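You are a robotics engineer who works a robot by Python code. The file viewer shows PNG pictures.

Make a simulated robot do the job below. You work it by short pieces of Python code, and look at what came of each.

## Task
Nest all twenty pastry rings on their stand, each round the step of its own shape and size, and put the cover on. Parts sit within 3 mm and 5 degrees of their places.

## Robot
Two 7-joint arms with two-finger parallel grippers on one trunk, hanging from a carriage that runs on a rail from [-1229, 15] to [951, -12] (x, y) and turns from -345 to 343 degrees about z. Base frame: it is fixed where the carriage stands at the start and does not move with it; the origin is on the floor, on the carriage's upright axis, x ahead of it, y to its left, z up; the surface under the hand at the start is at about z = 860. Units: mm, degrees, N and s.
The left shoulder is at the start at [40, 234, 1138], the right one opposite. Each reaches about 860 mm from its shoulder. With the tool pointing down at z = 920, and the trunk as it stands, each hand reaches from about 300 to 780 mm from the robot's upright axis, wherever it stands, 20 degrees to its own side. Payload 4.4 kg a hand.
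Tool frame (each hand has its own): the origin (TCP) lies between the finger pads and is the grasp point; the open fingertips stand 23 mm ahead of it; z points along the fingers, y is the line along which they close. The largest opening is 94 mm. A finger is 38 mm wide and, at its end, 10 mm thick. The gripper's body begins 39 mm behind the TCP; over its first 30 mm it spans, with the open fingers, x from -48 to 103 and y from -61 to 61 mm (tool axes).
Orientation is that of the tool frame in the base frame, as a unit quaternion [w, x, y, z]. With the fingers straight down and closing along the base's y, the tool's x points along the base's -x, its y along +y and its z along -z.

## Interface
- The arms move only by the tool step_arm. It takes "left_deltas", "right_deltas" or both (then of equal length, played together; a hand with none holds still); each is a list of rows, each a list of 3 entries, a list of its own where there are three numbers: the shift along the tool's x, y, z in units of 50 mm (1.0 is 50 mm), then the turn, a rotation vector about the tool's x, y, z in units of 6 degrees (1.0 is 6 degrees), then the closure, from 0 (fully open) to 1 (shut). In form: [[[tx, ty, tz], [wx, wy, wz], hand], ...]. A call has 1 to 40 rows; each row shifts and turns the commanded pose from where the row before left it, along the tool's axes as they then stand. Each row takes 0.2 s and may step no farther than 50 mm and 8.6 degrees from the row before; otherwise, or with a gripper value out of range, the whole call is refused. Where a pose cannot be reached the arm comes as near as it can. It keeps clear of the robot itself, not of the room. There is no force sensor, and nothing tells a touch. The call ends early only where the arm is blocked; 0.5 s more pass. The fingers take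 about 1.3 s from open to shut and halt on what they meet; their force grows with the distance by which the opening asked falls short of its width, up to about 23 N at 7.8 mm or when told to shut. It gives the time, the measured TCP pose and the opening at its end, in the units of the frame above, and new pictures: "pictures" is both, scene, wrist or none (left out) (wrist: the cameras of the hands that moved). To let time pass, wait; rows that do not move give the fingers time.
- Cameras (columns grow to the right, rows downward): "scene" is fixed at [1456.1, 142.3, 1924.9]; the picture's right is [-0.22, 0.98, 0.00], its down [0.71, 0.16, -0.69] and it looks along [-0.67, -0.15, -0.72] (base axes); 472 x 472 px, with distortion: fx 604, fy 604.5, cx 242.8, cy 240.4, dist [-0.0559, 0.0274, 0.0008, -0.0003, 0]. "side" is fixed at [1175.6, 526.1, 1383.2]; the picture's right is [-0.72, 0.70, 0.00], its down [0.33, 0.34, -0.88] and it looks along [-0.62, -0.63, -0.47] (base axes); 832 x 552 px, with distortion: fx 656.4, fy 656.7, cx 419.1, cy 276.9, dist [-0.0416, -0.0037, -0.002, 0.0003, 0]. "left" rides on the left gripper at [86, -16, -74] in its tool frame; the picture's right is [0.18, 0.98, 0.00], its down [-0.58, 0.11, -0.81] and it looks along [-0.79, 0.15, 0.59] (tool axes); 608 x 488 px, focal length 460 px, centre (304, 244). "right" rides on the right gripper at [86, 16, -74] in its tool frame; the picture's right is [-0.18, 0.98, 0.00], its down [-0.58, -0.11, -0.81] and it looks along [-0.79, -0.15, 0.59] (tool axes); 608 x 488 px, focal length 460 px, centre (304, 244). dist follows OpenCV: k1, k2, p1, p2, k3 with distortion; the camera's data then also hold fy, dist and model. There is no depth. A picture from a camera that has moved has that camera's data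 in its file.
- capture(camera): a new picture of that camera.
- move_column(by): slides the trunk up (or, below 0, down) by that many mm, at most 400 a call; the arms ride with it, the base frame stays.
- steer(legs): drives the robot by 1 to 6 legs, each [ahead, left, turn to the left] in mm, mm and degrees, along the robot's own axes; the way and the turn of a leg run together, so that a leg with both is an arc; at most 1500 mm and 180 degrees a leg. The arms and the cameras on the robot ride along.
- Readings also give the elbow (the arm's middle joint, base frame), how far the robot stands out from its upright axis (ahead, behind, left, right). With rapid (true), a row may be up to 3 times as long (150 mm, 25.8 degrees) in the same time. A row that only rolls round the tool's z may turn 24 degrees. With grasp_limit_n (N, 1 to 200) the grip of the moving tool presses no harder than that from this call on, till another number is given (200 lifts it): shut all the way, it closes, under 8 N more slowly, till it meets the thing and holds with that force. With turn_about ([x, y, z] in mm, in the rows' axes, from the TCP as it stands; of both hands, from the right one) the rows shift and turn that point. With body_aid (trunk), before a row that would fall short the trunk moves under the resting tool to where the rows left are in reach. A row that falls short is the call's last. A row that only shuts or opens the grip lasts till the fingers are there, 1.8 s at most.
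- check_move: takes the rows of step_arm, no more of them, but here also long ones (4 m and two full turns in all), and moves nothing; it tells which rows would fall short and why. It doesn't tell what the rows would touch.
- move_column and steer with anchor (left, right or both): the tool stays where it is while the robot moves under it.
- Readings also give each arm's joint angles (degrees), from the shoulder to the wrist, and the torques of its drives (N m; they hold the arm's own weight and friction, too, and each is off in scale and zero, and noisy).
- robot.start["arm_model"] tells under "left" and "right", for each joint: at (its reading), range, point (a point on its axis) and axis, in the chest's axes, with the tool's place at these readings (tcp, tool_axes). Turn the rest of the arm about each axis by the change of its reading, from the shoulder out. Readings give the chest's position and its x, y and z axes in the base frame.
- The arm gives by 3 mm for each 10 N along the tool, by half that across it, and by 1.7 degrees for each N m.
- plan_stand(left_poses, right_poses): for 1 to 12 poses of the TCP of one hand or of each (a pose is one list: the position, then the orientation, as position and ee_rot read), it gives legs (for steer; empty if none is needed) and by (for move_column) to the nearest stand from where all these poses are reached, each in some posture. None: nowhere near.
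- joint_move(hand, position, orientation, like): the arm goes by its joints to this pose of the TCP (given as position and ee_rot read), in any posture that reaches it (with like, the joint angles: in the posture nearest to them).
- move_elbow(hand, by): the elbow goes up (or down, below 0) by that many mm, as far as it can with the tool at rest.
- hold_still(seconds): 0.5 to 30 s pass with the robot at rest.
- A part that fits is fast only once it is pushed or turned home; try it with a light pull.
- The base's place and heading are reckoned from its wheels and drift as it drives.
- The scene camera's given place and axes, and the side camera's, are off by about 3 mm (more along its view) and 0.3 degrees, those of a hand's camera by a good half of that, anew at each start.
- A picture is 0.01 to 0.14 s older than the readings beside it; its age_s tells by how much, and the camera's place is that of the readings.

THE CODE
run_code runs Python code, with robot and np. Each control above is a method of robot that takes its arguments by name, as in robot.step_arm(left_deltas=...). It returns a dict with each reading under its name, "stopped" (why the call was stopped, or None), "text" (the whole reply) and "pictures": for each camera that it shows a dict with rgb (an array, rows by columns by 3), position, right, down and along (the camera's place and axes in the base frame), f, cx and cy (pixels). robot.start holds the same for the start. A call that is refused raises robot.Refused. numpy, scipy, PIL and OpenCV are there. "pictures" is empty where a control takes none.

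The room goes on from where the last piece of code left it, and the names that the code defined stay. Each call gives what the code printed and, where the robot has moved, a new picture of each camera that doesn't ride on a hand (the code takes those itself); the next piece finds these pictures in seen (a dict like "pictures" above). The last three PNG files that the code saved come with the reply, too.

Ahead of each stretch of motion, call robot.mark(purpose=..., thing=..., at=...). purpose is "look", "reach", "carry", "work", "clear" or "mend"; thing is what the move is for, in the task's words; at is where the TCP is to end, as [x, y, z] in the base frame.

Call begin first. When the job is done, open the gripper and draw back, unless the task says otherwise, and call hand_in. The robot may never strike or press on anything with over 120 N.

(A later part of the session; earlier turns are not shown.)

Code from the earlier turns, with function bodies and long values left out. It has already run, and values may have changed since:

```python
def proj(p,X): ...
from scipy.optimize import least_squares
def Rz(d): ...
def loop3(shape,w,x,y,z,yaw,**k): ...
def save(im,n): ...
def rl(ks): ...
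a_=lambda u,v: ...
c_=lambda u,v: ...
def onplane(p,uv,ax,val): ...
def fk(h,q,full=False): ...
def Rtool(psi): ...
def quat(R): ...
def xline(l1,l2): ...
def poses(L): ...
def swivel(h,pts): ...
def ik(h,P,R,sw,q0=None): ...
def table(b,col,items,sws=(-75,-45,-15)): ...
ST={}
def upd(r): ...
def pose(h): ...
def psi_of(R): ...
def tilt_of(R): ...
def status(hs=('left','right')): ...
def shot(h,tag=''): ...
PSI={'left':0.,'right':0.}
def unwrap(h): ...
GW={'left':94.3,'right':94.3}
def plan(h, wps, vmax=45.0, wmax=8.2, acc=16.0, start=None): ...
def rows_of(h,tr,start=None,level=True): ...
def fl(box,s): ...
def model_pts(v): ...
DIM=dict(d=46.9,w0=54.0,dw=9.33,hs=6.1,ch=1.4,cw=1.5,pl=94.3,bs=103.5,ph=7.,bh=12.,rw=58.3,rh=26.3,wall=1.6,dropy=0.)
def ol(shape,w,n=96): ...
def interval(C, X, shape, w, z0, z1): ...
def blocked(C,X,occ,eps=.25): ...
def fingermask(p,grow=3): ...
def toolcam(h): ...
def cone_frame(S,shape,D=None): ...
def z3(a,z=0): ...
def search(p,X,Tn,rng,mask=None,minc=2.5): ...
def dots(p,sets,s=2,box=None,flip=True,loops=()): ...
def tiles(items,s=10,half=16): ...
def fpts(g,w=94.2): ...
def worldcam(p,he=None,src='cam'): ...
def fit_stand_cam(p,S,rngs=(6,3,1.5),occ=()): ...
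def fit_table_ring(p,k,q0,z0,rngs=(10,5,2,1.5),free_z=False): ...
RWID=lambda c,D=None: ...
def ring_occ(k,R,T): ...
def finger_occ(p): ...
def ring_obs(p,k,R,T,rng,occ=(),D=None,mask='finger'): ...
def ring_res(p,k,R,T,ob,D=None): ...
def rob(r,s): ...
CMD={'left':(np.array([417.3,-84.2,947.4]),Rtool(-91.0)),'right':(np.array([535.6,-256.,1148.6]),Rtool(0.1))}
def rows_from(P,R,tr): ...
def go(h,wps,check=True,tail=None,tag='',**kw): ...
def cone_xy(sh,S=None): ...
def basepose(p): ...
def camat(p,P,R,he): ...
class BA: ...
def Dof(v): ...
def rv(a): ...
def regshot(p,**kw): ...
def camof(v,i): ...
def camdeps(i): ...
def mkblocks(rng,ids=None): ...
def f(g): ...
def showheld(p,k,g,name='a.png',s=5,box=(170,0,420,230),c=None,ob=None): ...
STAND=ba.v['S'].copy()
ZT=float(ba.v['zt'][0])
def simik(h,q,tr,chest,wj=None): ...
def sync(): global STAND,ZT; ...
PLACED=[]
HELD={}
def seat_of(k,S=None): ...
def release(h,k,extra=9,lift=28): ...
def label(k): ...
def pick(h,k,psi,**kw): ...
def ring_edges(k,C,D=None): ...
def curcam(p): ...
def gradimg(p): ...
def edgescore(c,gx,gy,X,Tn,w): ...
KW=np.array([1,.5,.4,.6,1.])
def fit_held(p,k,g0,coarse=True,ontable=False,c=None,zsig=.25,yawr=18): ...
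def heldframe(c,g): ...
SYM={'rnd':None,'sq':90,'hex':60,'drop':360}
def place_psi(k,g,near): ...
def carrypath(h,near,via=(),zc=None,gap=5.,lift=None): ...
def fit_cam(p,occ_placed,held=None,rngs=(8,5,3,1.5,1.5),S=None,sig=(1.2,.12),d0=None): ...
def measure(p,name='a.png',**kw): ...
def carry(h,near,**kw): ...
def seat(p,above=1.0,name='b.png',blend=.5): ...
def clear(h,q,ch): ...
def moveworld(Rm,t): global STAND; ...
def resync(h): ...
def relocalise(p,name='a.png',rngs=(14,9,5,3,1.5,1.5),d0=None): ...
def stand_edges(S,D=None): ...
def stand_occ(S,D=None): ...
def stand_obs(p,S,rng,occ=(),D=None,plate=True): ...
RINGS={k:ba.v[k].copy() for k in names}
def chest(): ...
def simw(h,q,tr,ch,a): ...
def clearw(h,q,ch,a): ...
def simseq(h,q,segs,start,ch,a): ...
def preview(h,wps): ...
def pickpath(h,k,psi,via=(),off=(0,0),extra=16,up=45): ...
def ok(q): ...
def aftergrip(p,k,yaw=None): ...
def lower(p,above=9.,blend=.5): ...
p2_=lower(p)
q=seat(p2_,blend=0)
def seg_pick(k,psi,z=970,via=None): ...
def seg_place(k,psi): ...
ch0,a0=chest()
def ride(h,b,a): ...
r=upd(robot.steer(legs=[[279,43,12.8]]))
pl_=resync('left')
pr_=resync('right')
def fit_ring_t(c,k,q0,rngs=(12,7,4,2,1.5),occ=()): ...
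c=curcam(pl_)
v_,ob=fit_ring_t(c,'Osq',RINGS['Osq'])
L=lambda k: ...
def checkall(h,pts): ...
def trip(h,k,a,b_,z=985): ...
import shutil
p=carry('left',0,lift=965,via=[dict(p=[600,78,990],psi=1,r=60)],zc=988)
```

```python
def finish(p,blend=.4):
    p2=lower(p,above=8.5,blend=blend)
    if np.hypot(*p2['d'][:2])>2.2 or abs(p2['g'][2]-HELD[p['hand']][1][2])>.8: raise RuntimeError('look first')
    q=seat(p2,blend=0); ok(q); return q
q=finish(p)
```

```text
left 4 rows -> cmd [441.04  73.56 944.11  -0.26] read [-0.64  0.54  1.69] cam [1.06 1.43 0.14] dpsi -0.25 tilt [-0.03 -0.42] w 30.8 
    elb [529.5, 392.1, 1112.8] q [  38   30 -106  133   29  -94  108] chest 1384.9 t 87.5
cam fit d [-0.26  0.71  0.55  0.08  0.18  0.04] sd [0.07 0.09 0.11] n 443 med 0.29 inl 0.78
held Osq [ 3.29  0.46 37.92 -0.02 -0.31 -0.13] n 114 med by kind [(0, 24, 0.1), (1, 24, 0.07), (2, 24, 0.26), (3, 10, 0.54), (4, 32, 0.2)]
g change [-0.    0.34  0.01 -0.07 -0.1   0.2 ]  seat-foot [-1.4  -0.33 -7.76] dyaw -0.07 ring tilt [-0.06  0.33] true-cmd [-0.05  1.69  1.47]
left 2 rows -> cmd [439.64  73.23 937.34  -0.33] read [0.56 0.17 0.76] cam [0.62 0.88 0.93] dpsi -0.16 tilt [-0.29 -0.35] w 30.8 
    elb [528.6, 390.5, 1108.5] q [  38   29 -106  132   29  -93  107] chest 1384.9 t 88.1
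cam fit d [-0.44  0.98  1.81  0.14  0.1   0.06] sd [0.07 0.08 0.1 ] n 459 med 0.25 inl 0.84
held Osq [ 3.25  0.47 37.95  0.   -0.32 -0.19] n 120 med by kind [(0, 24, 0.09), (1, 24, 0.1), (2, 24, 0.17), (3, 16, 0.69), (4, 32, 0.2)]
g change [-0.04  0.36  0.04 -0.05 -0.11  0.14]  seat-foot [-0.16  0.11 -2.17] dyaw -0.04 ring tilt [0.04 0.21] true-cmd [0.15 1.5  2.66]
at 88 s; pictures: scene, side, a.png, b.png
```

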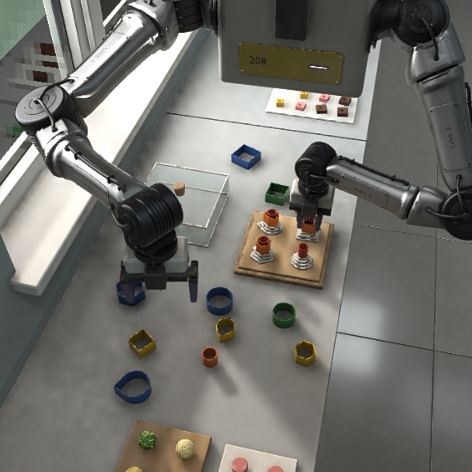

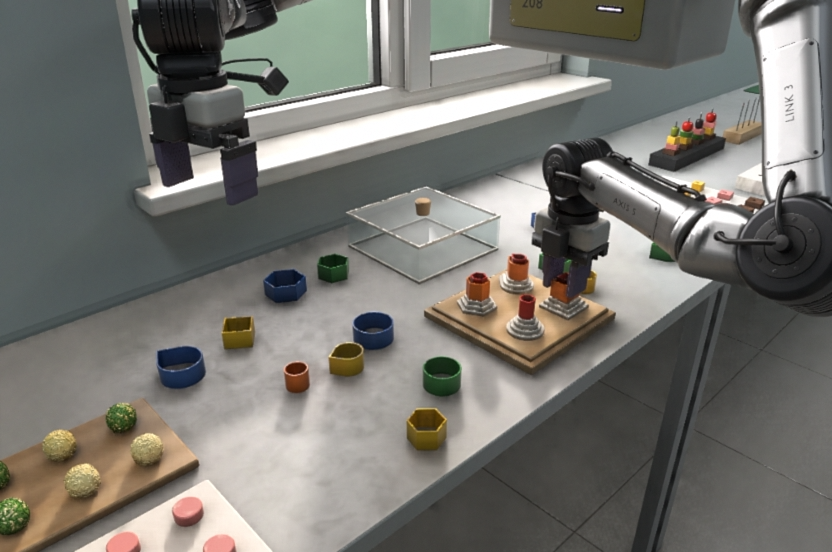

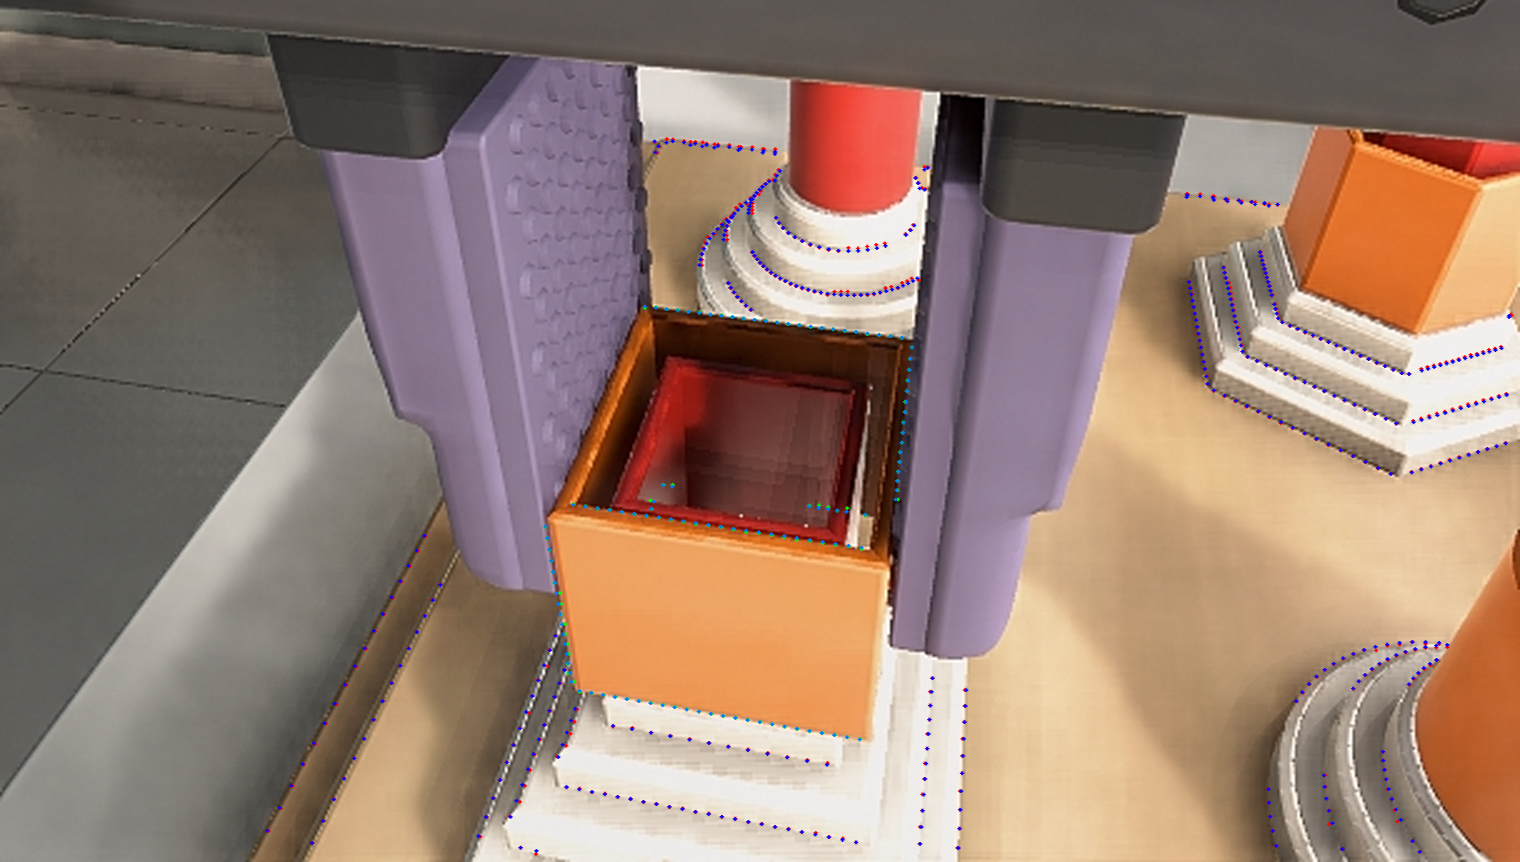

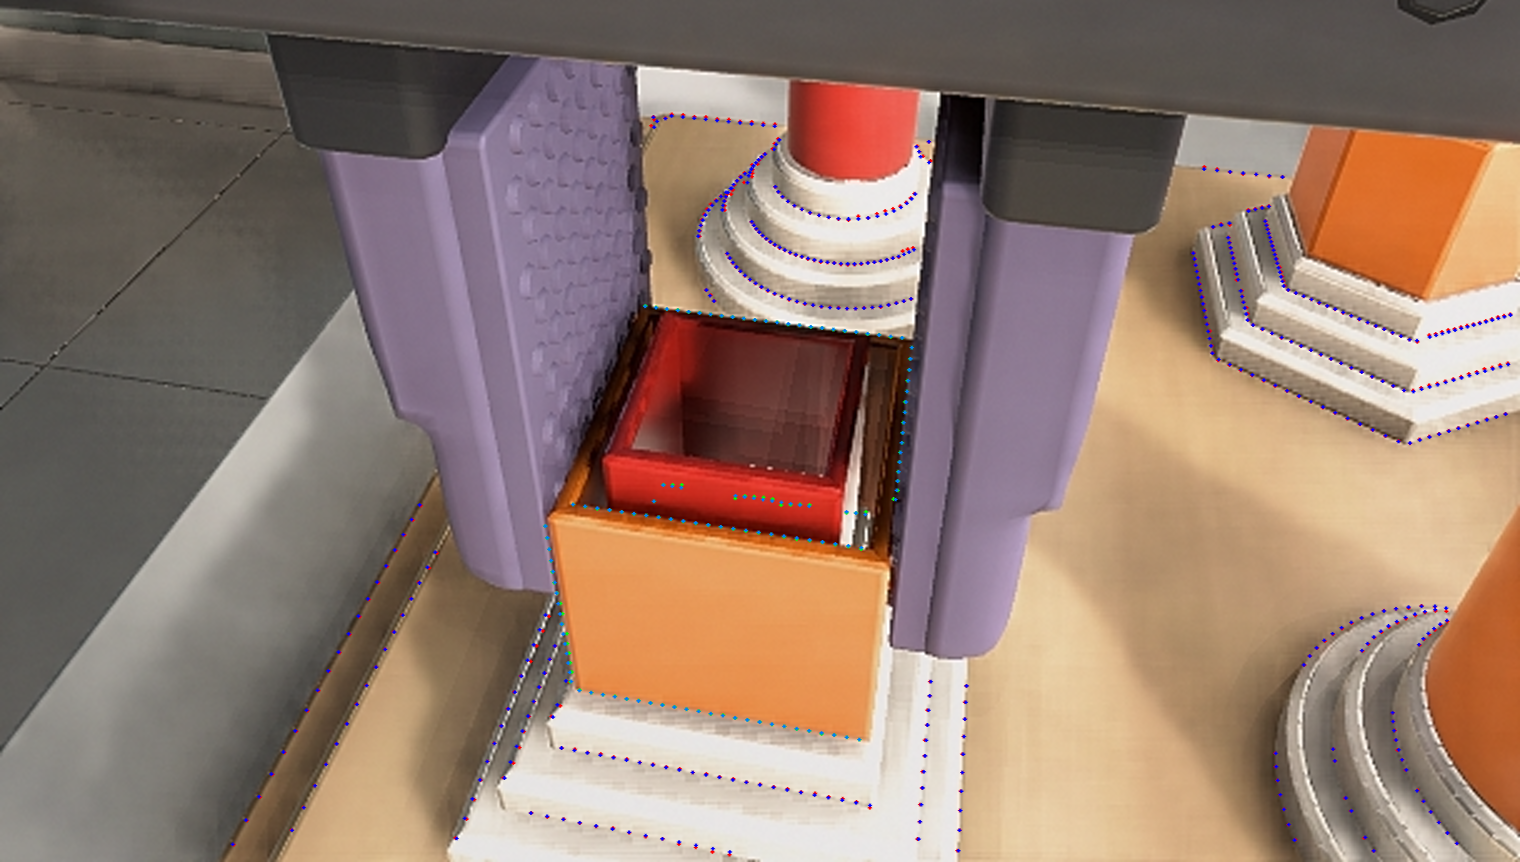

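```python
def measure(p,name='a.png',**kw):
    h=p['hand']; k,g0=HELD[h]
    c,tg,pm=fit_cam(p,PLACED,(k,g0),**kw); g,ob,_=fit_held(p,k,g0,coarse=False,c=c)
    gu=g
    if p['tag'].startswith('hov'): gu=(g+g0)/2 if np.abs(g-g0)[[0,2]].max()<.7 and abs(g[5]-g0[5])<1 else g; HELD[h]=(k,gu)
    elif p['tag'].startswith('low') and np.abs(g-g0)[[0,2]].max()<.7: gu=g0
    R,T=heldframe(c,gu); Rs,seat_=seat_of(k); d=seat_-T; sym=SYM[k[1:]]
    dy=0 if not sym else (np.degrees(np.arctan2(Rs[1,0],Rs[0,0])-np.arctan2(R[1,0],R[0,0]))+sym/2)%sym-sym/2
    print('  g change',g-g0,' SEAT-FOOT',d,'dyaw %.2f'%dy,'ring tilt',tilt_of(R),'true-cmd',c['TP']-CMD[h][0])
    X=ring_edges(k,R.T@(c['position']-T))[0][ob[0]]@R.T+T
    save(dots(c,[(tg,(255,0,0)),(pm,(0,0,255)),(ob[1],(0,255,0)),(proj(c,X),(0,120,255))],2,(0,0,608,345)),name)
    p['fit']=c; p['g']=g; p['d']=d; p['dy']=dy; p['placed']=list(PLACED); return d,dy
def finish(p,blend=.4):
    p2=lower(p,above=9,blend=blend)
    if np.hypot(*p2['d'][:2])>2.2 or abs(p2['g'][2]-HELD[p['hand']][1][2])>.8: raise RuntimeError('look first')
    q=seat(p2,blend=0,above=.5); ok(q); return q
def fetch(h,k,psi,near,pkw={},ckw={}):
    p=pick(h,k,psi,**pkw); aftergrip(p,k); shutil.copy('a.png','c.png')
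    if abs(ST[h+'_gripper_width']-RWID(k[0]))>1.5: raise RuntimeError('odd width')
    return carry(h,near,**ckw)
release('left','Osq')
p=fetch('left','Yhex',16.4,0,dict(via=[dict(p=[480,79,976],r=25),dict(p=[700,108,968],psi=14,r=50)]),dict(lift=965,via=[dict(p=[640,45,988],psi=7,r=60)],zc=988))
```

```text
released Osq w 39.9 t 89.8
  preview  n=13 margin j4:8 clear sill 423 elbow [ 599.  374. 1170.] sw -11 ikerr 0.0
left 14 rows -> cmd [767.61 117.27 895.83  16.4 ] read [-0.41  0.43  0.37] cam [-0.19  0.75  0.48] dpsi 0.14 tilt [-0.21 -0.15] w 39.9 
    elb [599.3, 373.4, 1167.4] q [ 51  27 -86  85  56 -73  78] chest 1384.4 t 94.1
held Yhex [-0.19  0.01 36.01  0.09 -0.29 30.03] n 138 med by kind [(0, 32, 0.13), (1, 32, 0.31), (2, 32, 0.3), (3, 31, 0.15), (4, 11, 0.25)]
   foot z by readings 860.24
  preview  n=13 margin j6:18 clear sill 331 elbow [ 590.  301. 1126.] sw -28 ikerr 0.0
left 13 rows -> cmd [526.53 -19.25 965.84  -0.73] read [-0.73  1.35  2.36] cam [-1.25  1.93  3.54] dpsi -0.01 tilt [-0.17 -0.23] w 39.9 
    elb [588.6, 303.9, 1128.9] q [ 47  16 -99 120  44 -94 105] chest 1382.0 t 97.1
cam fit d [ 0.15  0.73 -1.22 -0.05 -0.04 -0.02] sd [0.14 0.13 0.13] n 312 med 0.24 inl 0.79
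held Yhex [ 0.05  0.06 35.83  0.08 -0.3  29.99] n 139 med by kind [(0, 32, 0.06), (1, 32, 0.22), (2, 32, 0.16), (3, 31, 0.04), (4, 12, 0.3)]
  g change [ 0.24  0.05 -0.18 -0.   -0.01 -0.05]  SEAT-FOOT [  1.18  -0.65 -37.77] dyaw 0.09 ring tilt [-0.18  0.32] true-cmd [-0.84  2.38  1.74]
at 97 s; pictures: scene, side, c.png, a.png
```

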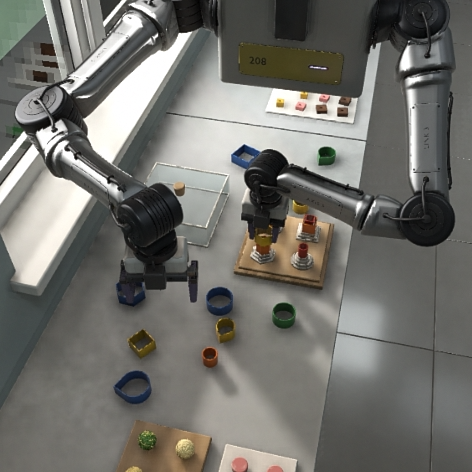

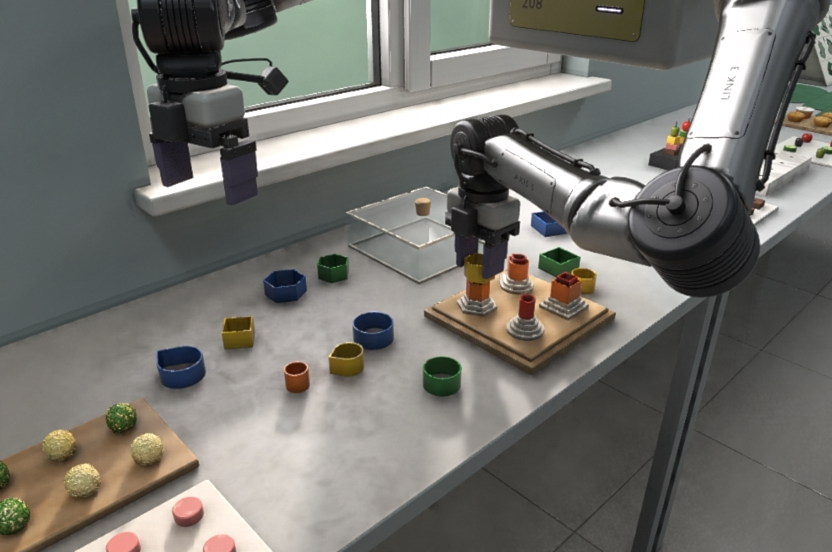

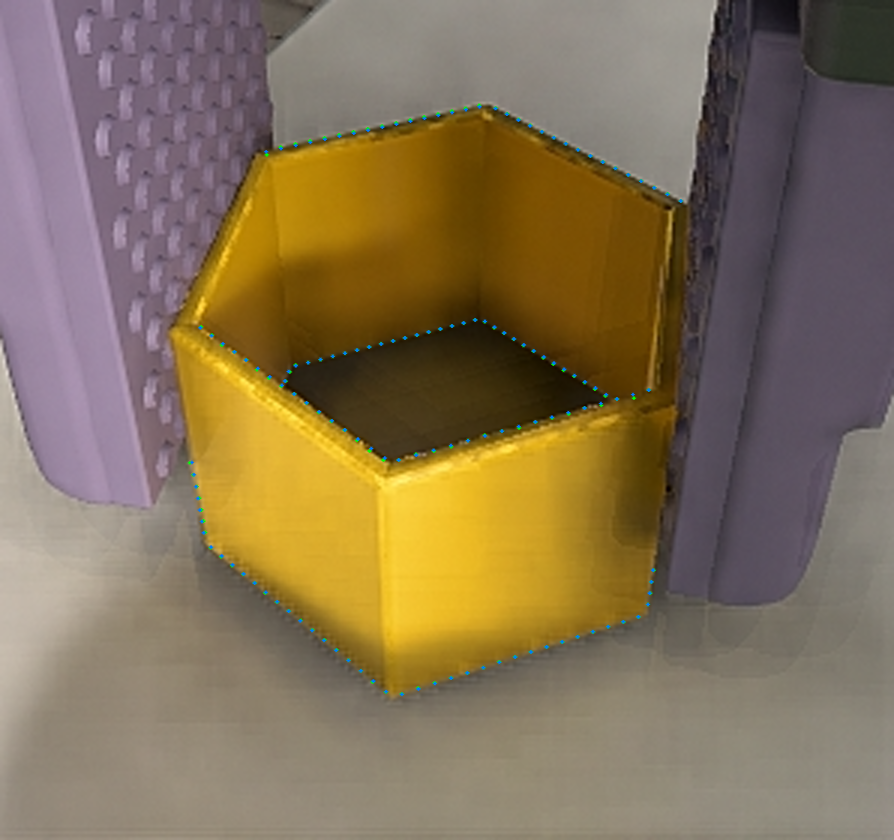

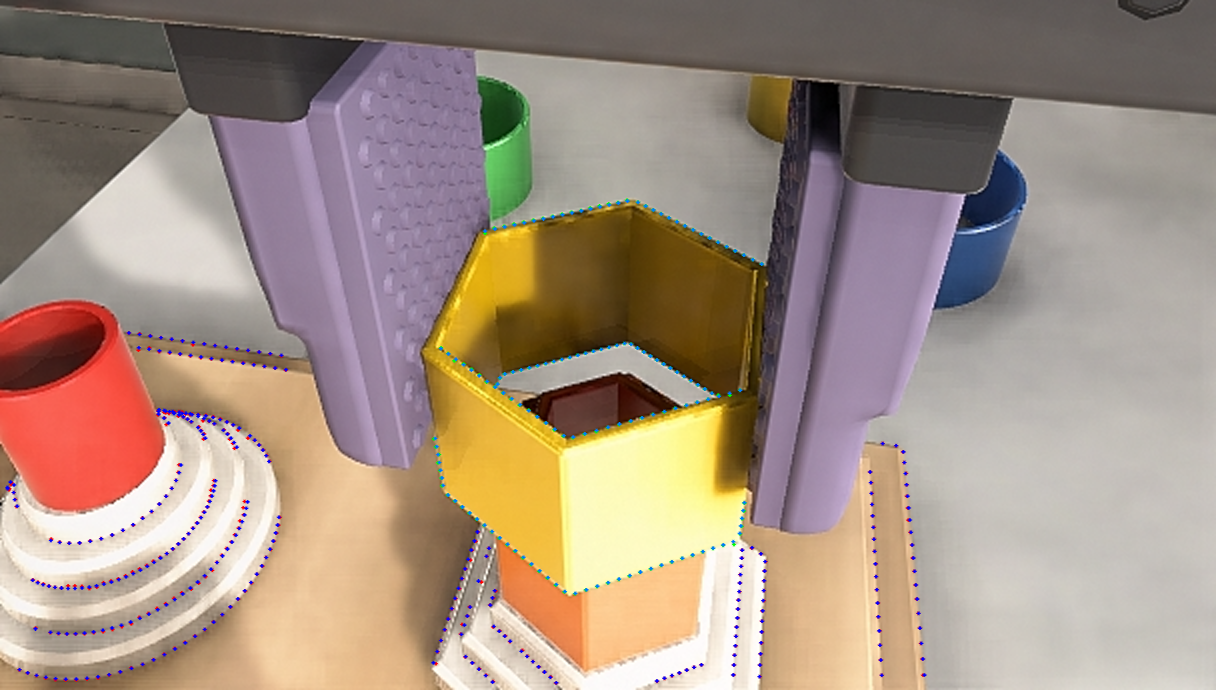

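```python
q=finish(p); release('left','Yhex')
trip('left','Ydrop',0,-79)
p=fetch('left','Ydrop',0,-79,dict(via=[dict(p=[590,-30,968],r=30)]),dict(lift=960,via=[dict(p=[610,-38,988],psi=-36,r=60)],zc=988))
```

```text
left 3 rows -> cmd [527.44 -19.67 937.06  -0.64] read [0.56 1.27 2.04] cam [1.57 1.99 1.48] dpsi -0.13 tilt [-0.23 -0.4 ] w 39.9 
    elb [587.6, 305.3, 1120.5] q [  46   16 -101  116   42  -90  103] chest 1382.0 t 98.1
cam fit d [-0.55  0.01 -1.14 -0.09 -0.03 -0.02] sd [0.1  0.08 0.1 ] n 272 med 0.20 inl 0.88
held Yhex [-0.12  0.02 35.92  0.12 -0.36 29.85] n 129 med by kind [(0, 32, 0.33), (1, 32, 0.15), (2, 32, 0.26), (3, 21, 0.69), (4, 12, 0.26)]
  g change [-0.05 -0.01 -0.    0.03 -0.07 -0.16]  SEAT-FOOT [-1.04  0.5  -7.88] dyaw 0.04 ring tilt [-0.09  0.33] true-cmd [0.52 1.65 0.62]
left 2 rows -> cmd [526.4  -19.17 929.68  -0.6 ] read [0.1  0.77 0.82] cam [1.42 0.04 0.77] dpsi -0.20 tilt [-0.23 -0.4 ] w 39.9 
    elb [580.6, 304.5, 1120.3] q [  45   16 -101  115   41  -89  103] chest 1382.0 t 98.9
cam fit d [-0.54  1.5  -1.02 -0.03 -0.04 -0.05] sd [0.09 0.08 0.1 ] n 261 med 0.24 inl 0.86
held Yhex [ 0.24 -0.03 35.89  0.08 -0.33 30.  ] n 97 med by kind [(0, 32, 0.11), (1, 11, 0.67), (2, 32, 0.19), (3, 11, 0.45), (4, 11, 0.29)]
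  g change [ 0.31 -0.07 -0.03 -0.   -0.04 -0.01]  SEAT-FOOT [ 0.6  -0.16  0.31] dyaw 0.15 ring tilt [-0.14  0.38] true-cmd [ 0.22  1.91 -0.22]
released Yhex w 49.0 t 100.6
every row is in reach
  preview  n=10 margin j6:22 clear sill 285 elbow [ 626.  235. 1156.] sw -19 ikerr 0.0
left 11 rows -> cmd [745.33 -54.16 897.27   0.  ] read [-1.13 -0.84 -1.17] cam [ 0.67  0.17 -0.58] dpsi 0.21 tilt [-0.65 -0.16] w 40.4 
    elb [625.2, 233.6, 1153.5] q [ 53   5 -91  72  56 -76  72] chest 1381.7 t 104.3
held Ydrop [  0.67   0.04  36.43   0.14  -0.47 347.32] n 182 med by kind [(0, 39, 0.16), (1, 52, 0.15), (2, 37, 0.26), (3, 31, 0.22), (4, 23, 0.36)]
   foot z by readings 859.97
  preview  n=15 margin j4:15 clear sill 286 elbow [ 626.  247. 1156.] sw -18 ikerr 0.0
left 15 rows -> cmd [434.97 -17.1  967.7  -78.02] read [ 0.93 -0.4   2.7 ] cam [2.12 0.17 2.02] dpsi 0.06 tilt [-0.31 -0.28] w 40.1 
    elb [626.4, 248.8, 1157.2] q [  55    7 -118  127   44  -89   51] chest 1381.5 t 108.1
cam fit d [-0.52  1.06 -0.97  0.03  0.    0.04] sd [0.15 0.2  0.16] n 175 med 0.19 inl 0.91
held Ydrop [  0.65   0.07  36.56   0.18  -0.4  342.9 ] n 178 med by kind [(0, 39, 0.15), (1, 49, 0.15), (2, 37, 0.37), (3, 32, 0.18), (4, 21, 0.2)]
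  g change [-0.02  0.02  0.13  0.03  0.07 -4.42]  SEAT-FOOT [ -0.66   0.91 -38.64] dyaw 4.33 ring tilt [0.05 0.57] true-cmd [1.01 0.95 1.39]
at 108 s; pictures: scene, side, b.png, c.png, a.png
```

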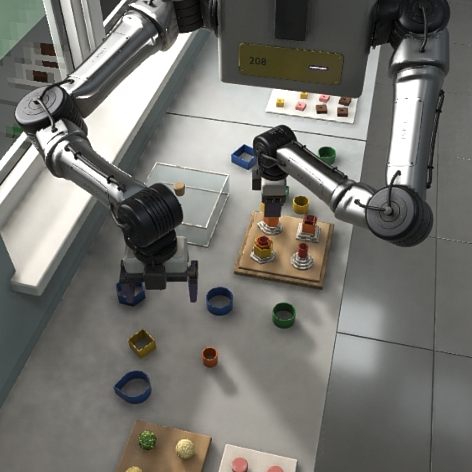

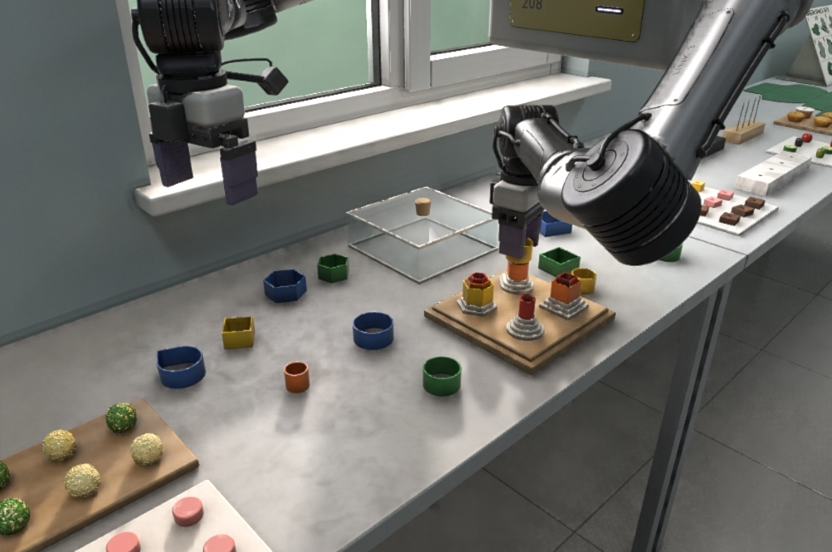

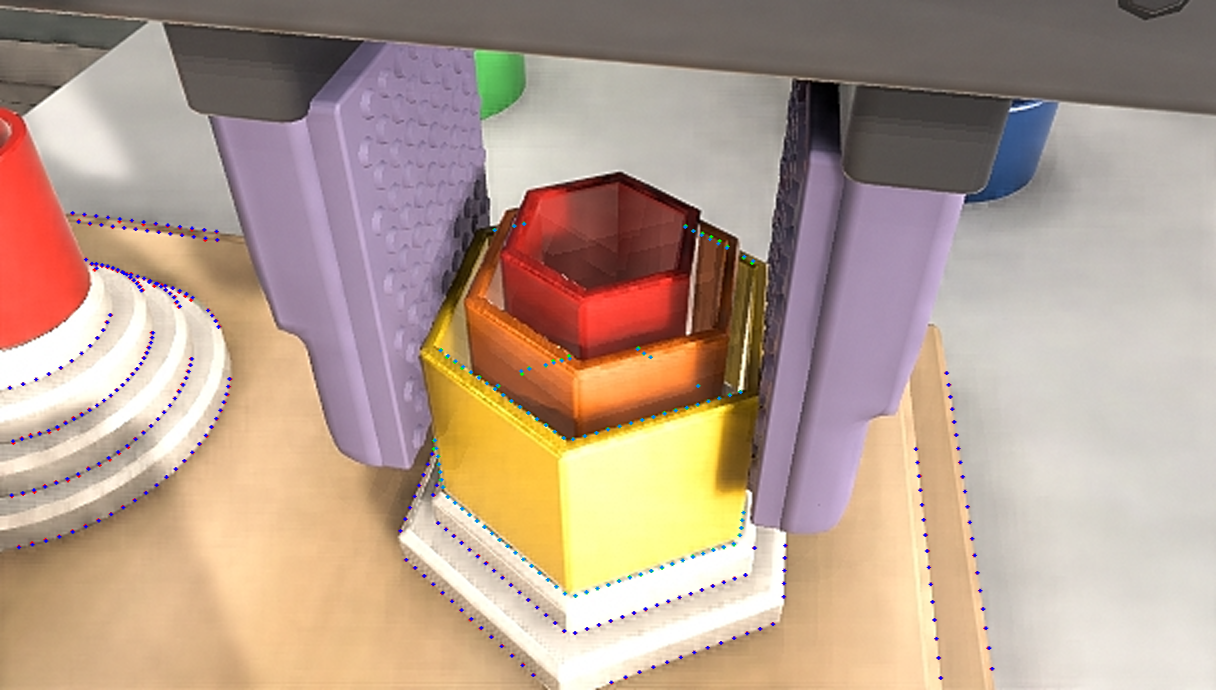

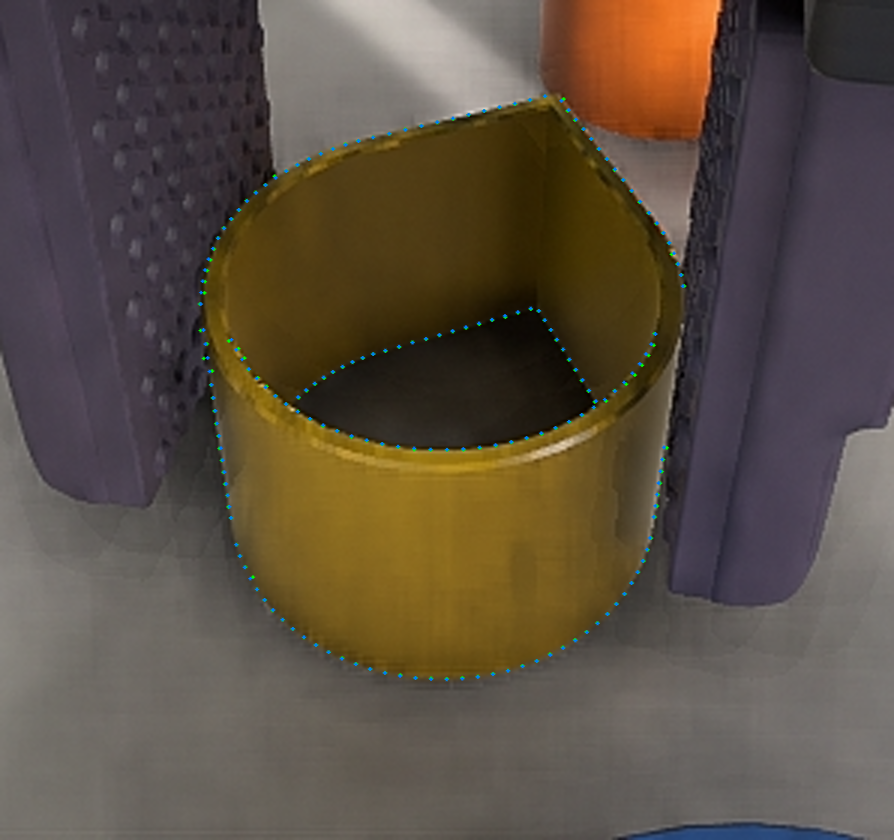

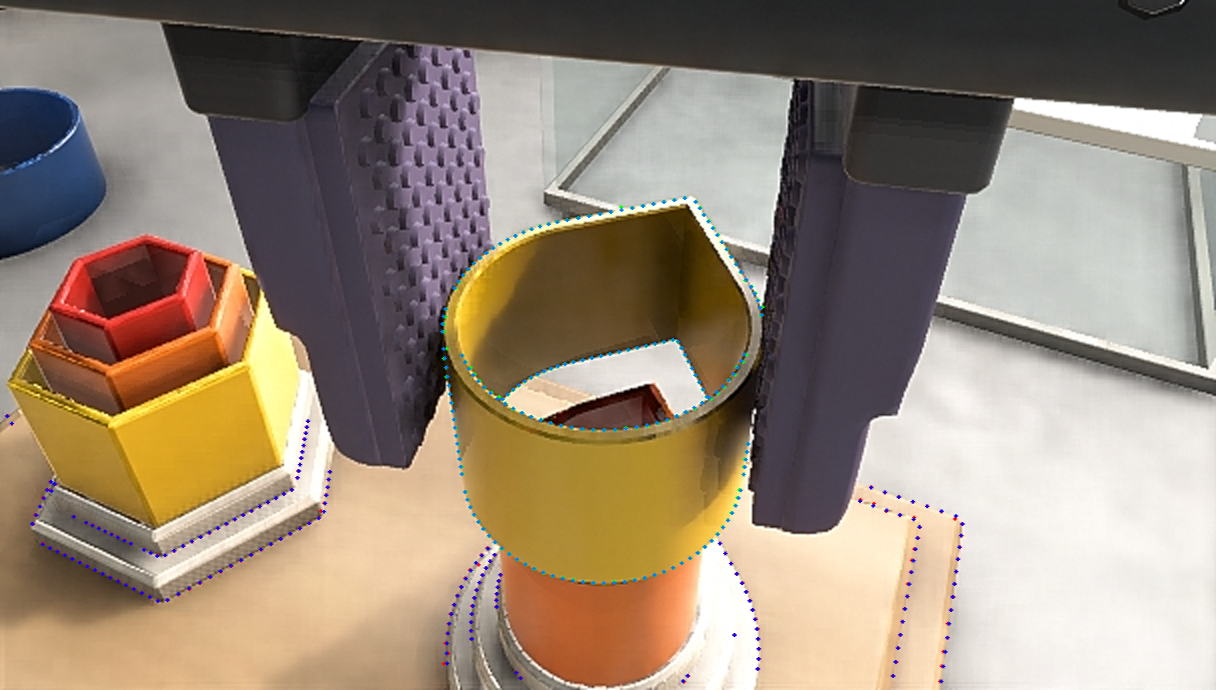

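```python
def measure(p,name='a.png',**kw):
    h=p['hand']; k,g0=HELD[h]
    c,tg,pm=fit_cam(p,PLACED,(k,g0),**kw); g,ob,_=fit_held(p,k,g0,coarse=p['tag'].startswith('hov') and k[1:]=='drop',c=c,yawr=9)
    gu=g
    if p['tag'].startswith('hov'): gu=(g+g0)/2 if np.abs(g-g0)[[0,2]].max()<.7 and abs(g[5]-g0[5])<1 else g; HELD[h]=(k,gu)
    elif p['tag'].startswith('low') and np.abs(g-g0)[[0,2]].max()<.7:
        gu=g0.copy()
        if k[1:]=='drop': gu[5]=g[5]; HELD[h]=(k,gu)
    R,T=heldframe(c,gu); Rs,seat_=seat_of(k); d=seat_-T; sym=SYM[k[1:]]
    dy=0 if not sym else (np.degrees(np.arctan2(Rs[1,0],Rs[0,0])-np.arctan2(R[1,0],R[0,0]))+sym/2)%sym-sym/2
    print('  g change',g-g0,' SEAT-FOOT',d,'dyaw %.2f'%dy,'ring tilt',tilt_of(R),'true-cmd',c['TP']-CMD[h][0])
    X=ring_edges(k,R.T@(c['position']-T))[0][ob[0]]@R.T+T
    save(dots(c,[(tg,(255,0,0)),(pm,(0,0,255)),(ob[1],(0,255,0)),(proj(c,X),(0,120,255))],2,(0,0,608,345)),name)
    p['fit']=c; p['g']=g; p['d']=d; p['dy']=dy; p['placed']=list(PLACED); return d,dy
q=finish(p)
```

```text
left 5 rows -> cmd [434.62 -16.43 938.05 -73.69] read [ 0.78 -0.07  0.35] cam [ 1.65  0.6  -0.44] dpsi -0.19 tilt [-0.37 -0.19] w 40.1 
    elb [614.9, 254.4, 1144.6] q [  53    7 -120  123   41  -86   53] chest 1381.6 t 109.6
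cam fit d [-0.19  1.13  1.14  0.01  0.12  0.1 ] sd [0.1  0.13 0.16] n 156 med 0.32 inl 0.67
held Ydrop [  0.64   0.09  36.56   0.15  -0.44 342.65] n 167 med by kind [(0, 39, 0.14), (1, 49, 0.12), (2, 37, 0.3), (3, 20, 0.63), (4, 22, 0.14)]
  g change [-0.01  0.02 -0.   -0.02 -0.04 -0.25]  SEAT-FOOT [-0.16 -0.19 -8.71] dyaw 0.52 ring tilt [0.21 0.57] true-cmd [1.02 1.39 1.1 ]
left 2 rows -> cmd [434.46 -16.62 929.84 -73.16] read [-0.06  0.62  1.86] cam [1.13 1.14 0.61] dpsi 0.14 tilt [-0.09 -0.23] w 40.1 
    elb [613.0, 257.2, 1139.5] q [  52    8 -120  122   40  -86   54] chest 1381.6 t 110.3
cam fit d [-0.47  0.23 -0.21  0.01  0.    0.07] sd [0.09 0.1  0.13] n 169 med 0.18 inl 0.89
held Ydrop [  0.75   0.11  36.51   0.18  -0.35 342.21] n 152 med by kind [(0, 39, 0.1), (1, 37, 0.6), (2, 37, 0.21), (3, 18, 0.6), (4, 21, 0.19)]
  g change [ 0.11  0.04 -0.05 -0.    0.05 -0.44]  SEAT-FOOT [ 0.69  0.17 -0.46] dyaw 0.12 ring tilt [-0.2   0.52] true-cmd [0.06 1.11 1.02]
at 110 s; pictures: scene, side, a.png, b.png
```

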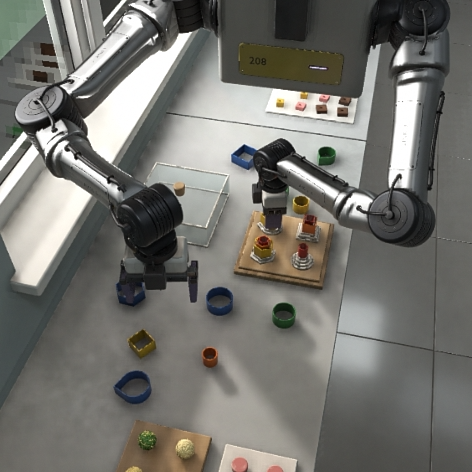

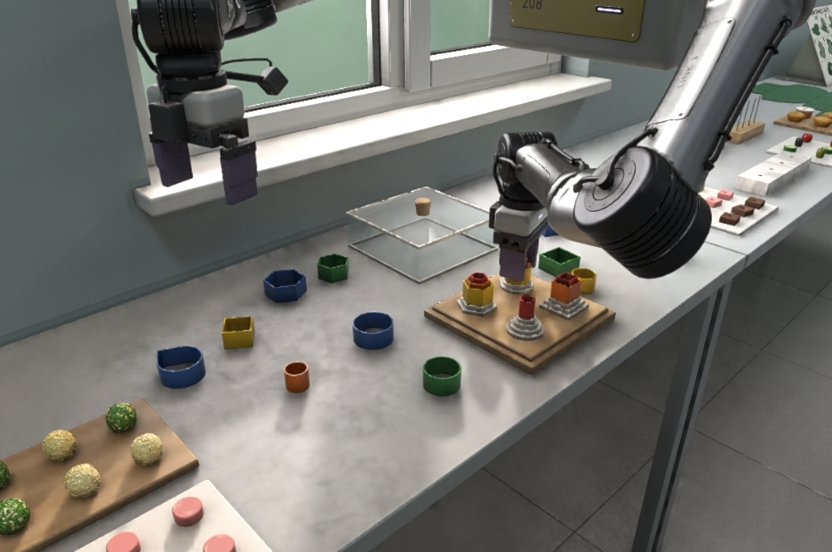

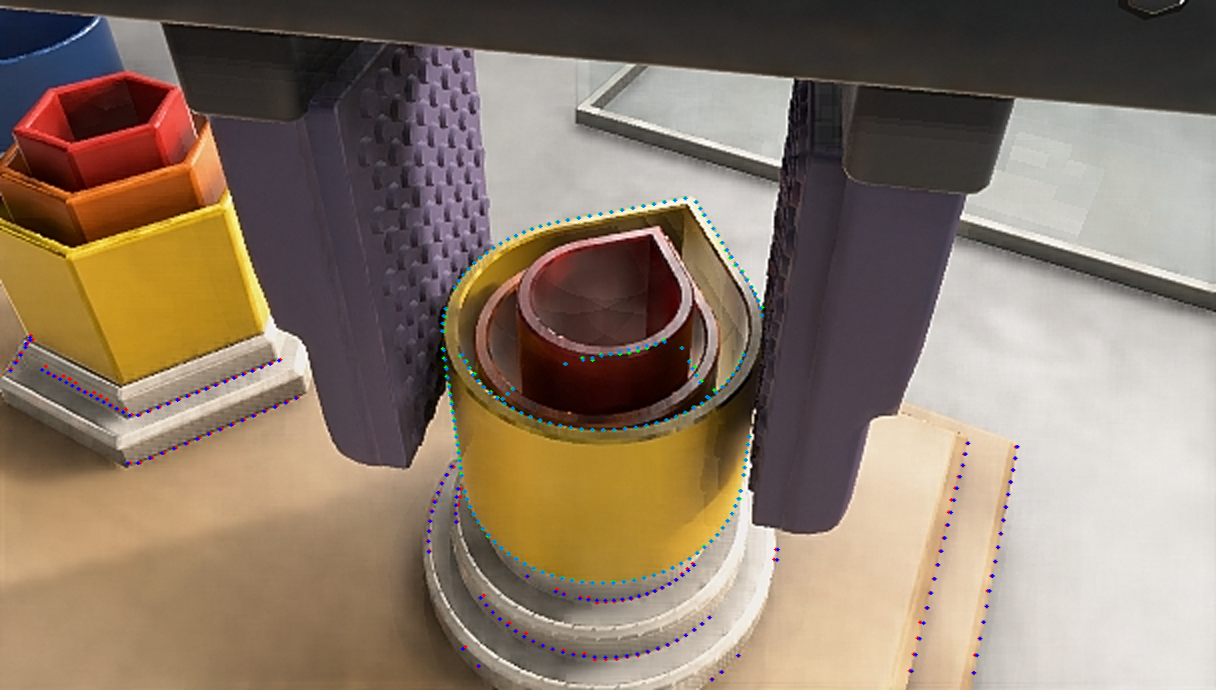

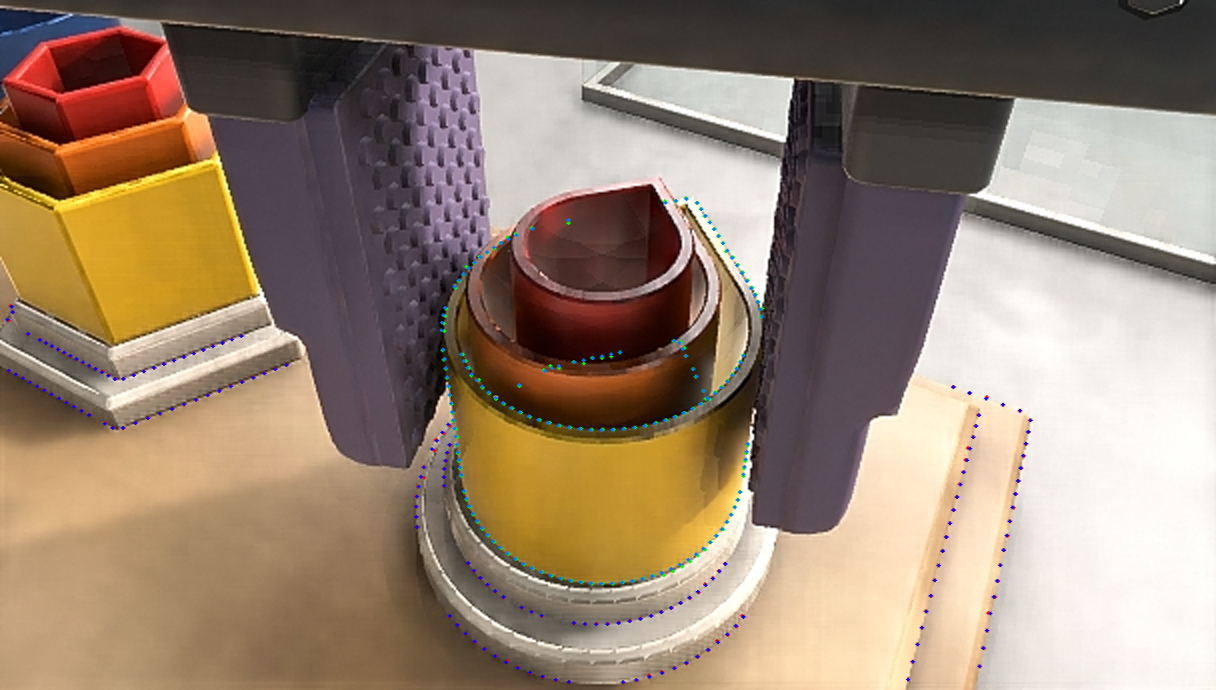

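```python
p=release('left','Ydrop')
KNOB=np.array([408.,-253.])
ch0,a0=chest()
def seg_knob(psi): return [('knob',[dict(p=[*KNOB,1010],psi=psi,r=30),dict(p=[*KNOB,958])]),('>cover',[dict(p=[*KNOB,1045],r=30),dict(p=[*STAND[:2],1045],r=20),dict(p=[*STAND[:2],972])])]
park=[dict(p=[440,90,985],r=40),dict(p=[500,290,1000],psi=-29)]
qL,sL,_=simseq('left',ST['left_joint angles'],[('park',park)],(CMD['left'][0],PSI['left']),ch0,a0)
qR,sR,_=simseq('right',ST['right_joint angles'],[seg_pick('Ornd',35),seg_place('Ornd',54),seg_pick('Ysq',54),seg_place('Ysq',89),seg_pick('Bdrop',90),('lift',[dict(p=[912,-195,1000])])],(CMD['right'][0],PSI['right']),ch0,a0)
for b,a in((110,0),(135,-13)):
    print('b',b,a); ch=np.array([b,0,ch0[2]]); rd=lambda s:(Rz(a)@((s[0]-ch0)@Rz(a0))+ch,s[1]-a0+a)
    print(rd(sL),rd(sR),clearw('right',qR,ch,a))
    simseq('left',qL,[seg_pick('Gdrop',-29),seg_place('Gdrop',-90),seg_pick('Yrnd',-50),seg_place('Yrnd',-20),seg_pick('Gsq',-8),seg_place('Gsq',0),seg_pick('Bsq',-25),seg_place('Bsq',0),seg_pick('Grnd',0),seg_place('Grnd',-15),seg_pick('Brnd',-15),seg_place('Brnd',-15)]+seg_knob(-15),rd(sL),ch,a)
    s_=seat_of('Bdrop')[1]
    simseq('right',qR,[('>Bdrop',[dict(p=[s_[0],s_[1],990],psi=68,r=10),dict(p=s_+[0,0,39]),dict(p=[s_[0],s_[1],965])]),seg_pick('Ghex',45),seg_place('Ghex',59),seg_pick('Bhex',27),seg_place('Bhex',59)],rd(sR),ch,a)
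```

```text
released Ydrop w 49.1 t 111.9
  park     n=11 margin j4:0 clear sill 343 elbow [ 454.  578. 1311.] sw 25 ikerr 11.1
  Ornd     n= 9 margin j6:21 clear wall 69 elbow [ 635. -314. 1178.] sw -11 ikerr 0.0
  >Ornd    n=15 margin j6:21 clear sill 92 elbow [ 615. -241. 1138.] sw -25 ikerr 0.0
  Ysq      n=13 margin j6:24 clear glass 79 elbow [ 612. -419. 1214.] sw 3 ikerr 0.0
  >Ysq     n=19 margin j6:19 clear glass 78 elbow [ 606. -204. 1130.] sw -27 ikerr 0.0
  Bdrop    n=17 margin j6:22 clear wall 77 elbow [ 658. -318. 1219.] sw 6 ikerr 0.0
  lift     n= 5 margin j2:42 clear wall 73 elbow [ 664. -373. 1278.] sw 6 ikerr 0.0
b 110 0
(array([ 324.46,  291.77, 1000.  ]), np.float64(-29.383875978742182)) (array([ 733.2 , -195.98, 1000.  ]), np.float64(89.61612402125782)) {'sill': 167.59103623987332, 'frame': 177.4120009683058, 'glass': 147.31879369464218, 'mullion': 191.0295497701768, 'wall': 190.8939642374558, 'wall2': 203.88200690019193}
  Gdrop    n=11 margin j4:0 clear sill 420 elbow [ 303.  350. 1059.] sw -65 ikerr 40.8
  >Gdrop   n=16 margin j4:5 clear sill 328 elbow [ 490.  290. 1231.] sw -1 ikerr 0.0
  Yrnd     n= 9 margin j4:18 clear sill 338 elbow [ 422.  344. 1147.] sw -14 ikerr 0.0
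  >Yrnd    n=13 margin j4:19 clear sill 382 elbow [ 452.  380. 1213.] sw -6 ikerr 0.0
  Gsq      n=10 margin j6:21 clear sill 314 elbow [ 396.  286. 1102.] sw -29 ikerr 0.0
  >Gsq     n=12 margin j4:21 clear sill 316 elbow [ 422.  398. 1180.] sw -13 ikerr 0.0
  Bsq      n=12 margin j2:12 clear sill 204 elbow [ 348.  140. 1076.] sw -40 ikerr 0.0
  >Bsq     n=17 margin j2:12 clear sill 206 elbow [ 421.  398. 1179.] sw -13 ikerr 0.0
  Grnd     n=10 margin j4:27 clear sill 398 elbow [ 470.  273. 1189.] sw -9 ikerr 0.0
  >Grnd    n=12 margin j6:34 clear sill 399 elbow [ 449.  381. 1207.] sw -8 ikerr 0.0
  Brnd     n= 9 margin j2:9 clear sill 254 elbow [ 455.  115. 1197.] sw -15 ikerr 0.0
  >Brnd    n=14 margin j2:11 clear sill 256 elbow [ 450.  381. 1209.] sw -7 ikerr 0.0
  knob     n=12 margin j2:2 clear sill 110 elbow [ 416.   70. 1173.] sw -25 ikerr 0.0
  >cover   n=15 margin j2:2 clear sill 116 elbow [ 450.  350. 1187.] sw -13 ikerr 0.0
  >Bdrop   n=16 margin j4:29 clear sill 97 elbow [ 468. -330. 1206.] sw -7 ikerr 0.0
  Ghex     n=11 margin j4:31 clear glass 27 elbow [ 403. -475. 1242.] sw 13 ikerr 0.0
  >Ghex    n=15 margin j6:39 clear glass 33 elbow [ 480. -326. 1227.] sw -3 ikerr 0.0
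  Bhex     n=11 margin j6:41 clear sill 54 elbow [ 440. -416. 1226.] sw 8 ikerr 0.0
  >Bhex    n=16 margin j6:39 clear sill 59 elbow [ 481. -325. 1229.] sw -2 ikerr 0.0
b 135 -13
(array([ 409.6 ,  236.05, 1000.  ]), np.float64(-42.38387597874218)) (array([ 698.14, -331.15, 1000.  ]), np.float64(76.61612402125782)) {'sill': 86.86113040669667, 'frame': 136.52467912112326, 'glass': 72.83090621893427, 'mullion': 120.91380580861107, 'wall': 92.82243509927144, 'wall2': 128.8084347213919}
  Gdrop    n=12 margin j4:0 clear sill 420 elbow [ 356.  304. 1039.] sw -80 ikerr 48.3
  >Gdrop   n=16 margin j4:4 clear sill 328 elbow [ 566.  268. 1227.] sw -0 ikerr 0.0
  Yrnd     n= 9 margin j4:11 clear sill 338 elbow [ 493.  316. 1135.] sw -18 ikerr 0.0
  >Yrnd    n=13 margin j4:10 clear sill 382 elbow [ 522.  387. 1221.] sw -2 ikerr 0.0
  Gsq      n=10 margin j4:15 clear sill 314 elbow [ 460.  261. 1090.] sw -34 ikerr 0.0
  >Gsq     n=12 margin j4:11 clear sill 316 elbow [ 495.  392. 1183.] sw -10 ikerr 0.0
  Bsq      n=12 margin j6:11 clear sill 204 elbow [ 392.  107. 1063.] sw -45 ikerr 0.0
  >Bsq     n=17 margin j4:11 clear sill 205 elbow [ 493.  392. 1181.] sw -11 ikerr 0.0
  Grnd     n=10 margin j4:16 clear sill 398 elbow [ 537.  320. 1195.] sw -3 ikerr 0.0
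  >Grnd    n=12 margin j4:25 clear sill 399 elbow [ 518.  389. 1215.] sw -4 ikerr 0.0
  Brnd     n= 9 margin j4:28 clear sill 254 elbow [ 546.  188. 1185.] sw -9 ikerr 0.0
  >Brnd    n=14 margin j4:25 clear sill 256 elbow [ 519.  389. 1216.] sw -3 ikerr 0.0
  knob     n=12 margin j2:13 clear sill 110 elbow [ 486.   62. 1159.] sw -25 ikerr 0.0
  >cover   n=15 margin j2:13 clear sill 116 elbow [ 521.  349. 1187.] sw -11 ikerr 0.0
  >Bdrop   n=17 margin j2:31 clear glass 62 elbow [ 434. -334. 1197.] sw -10 ikerr 0.0
  Ghex     n=11 margin j2:33 clear glass 37 elbow [ 376. -463. 1222.] sw 6 ikerr 0.0
  >Ghex    n=15 margin j2:28 clear glass 44 elbow [ 448. -322. 1216.] sw -6 ikerr 0.0
  Bhex     n=11 margin j2:30 clear sill 56 elbow [ 419. -390. 1210.] sw 1 ikerr 0.0
  >Bhex    n=16 margin j2:28 clear sill 59 elbow [ 449. -322. 1217.] sw -6 ikerr 0.0
at 112 s; pictures: scene, side
```

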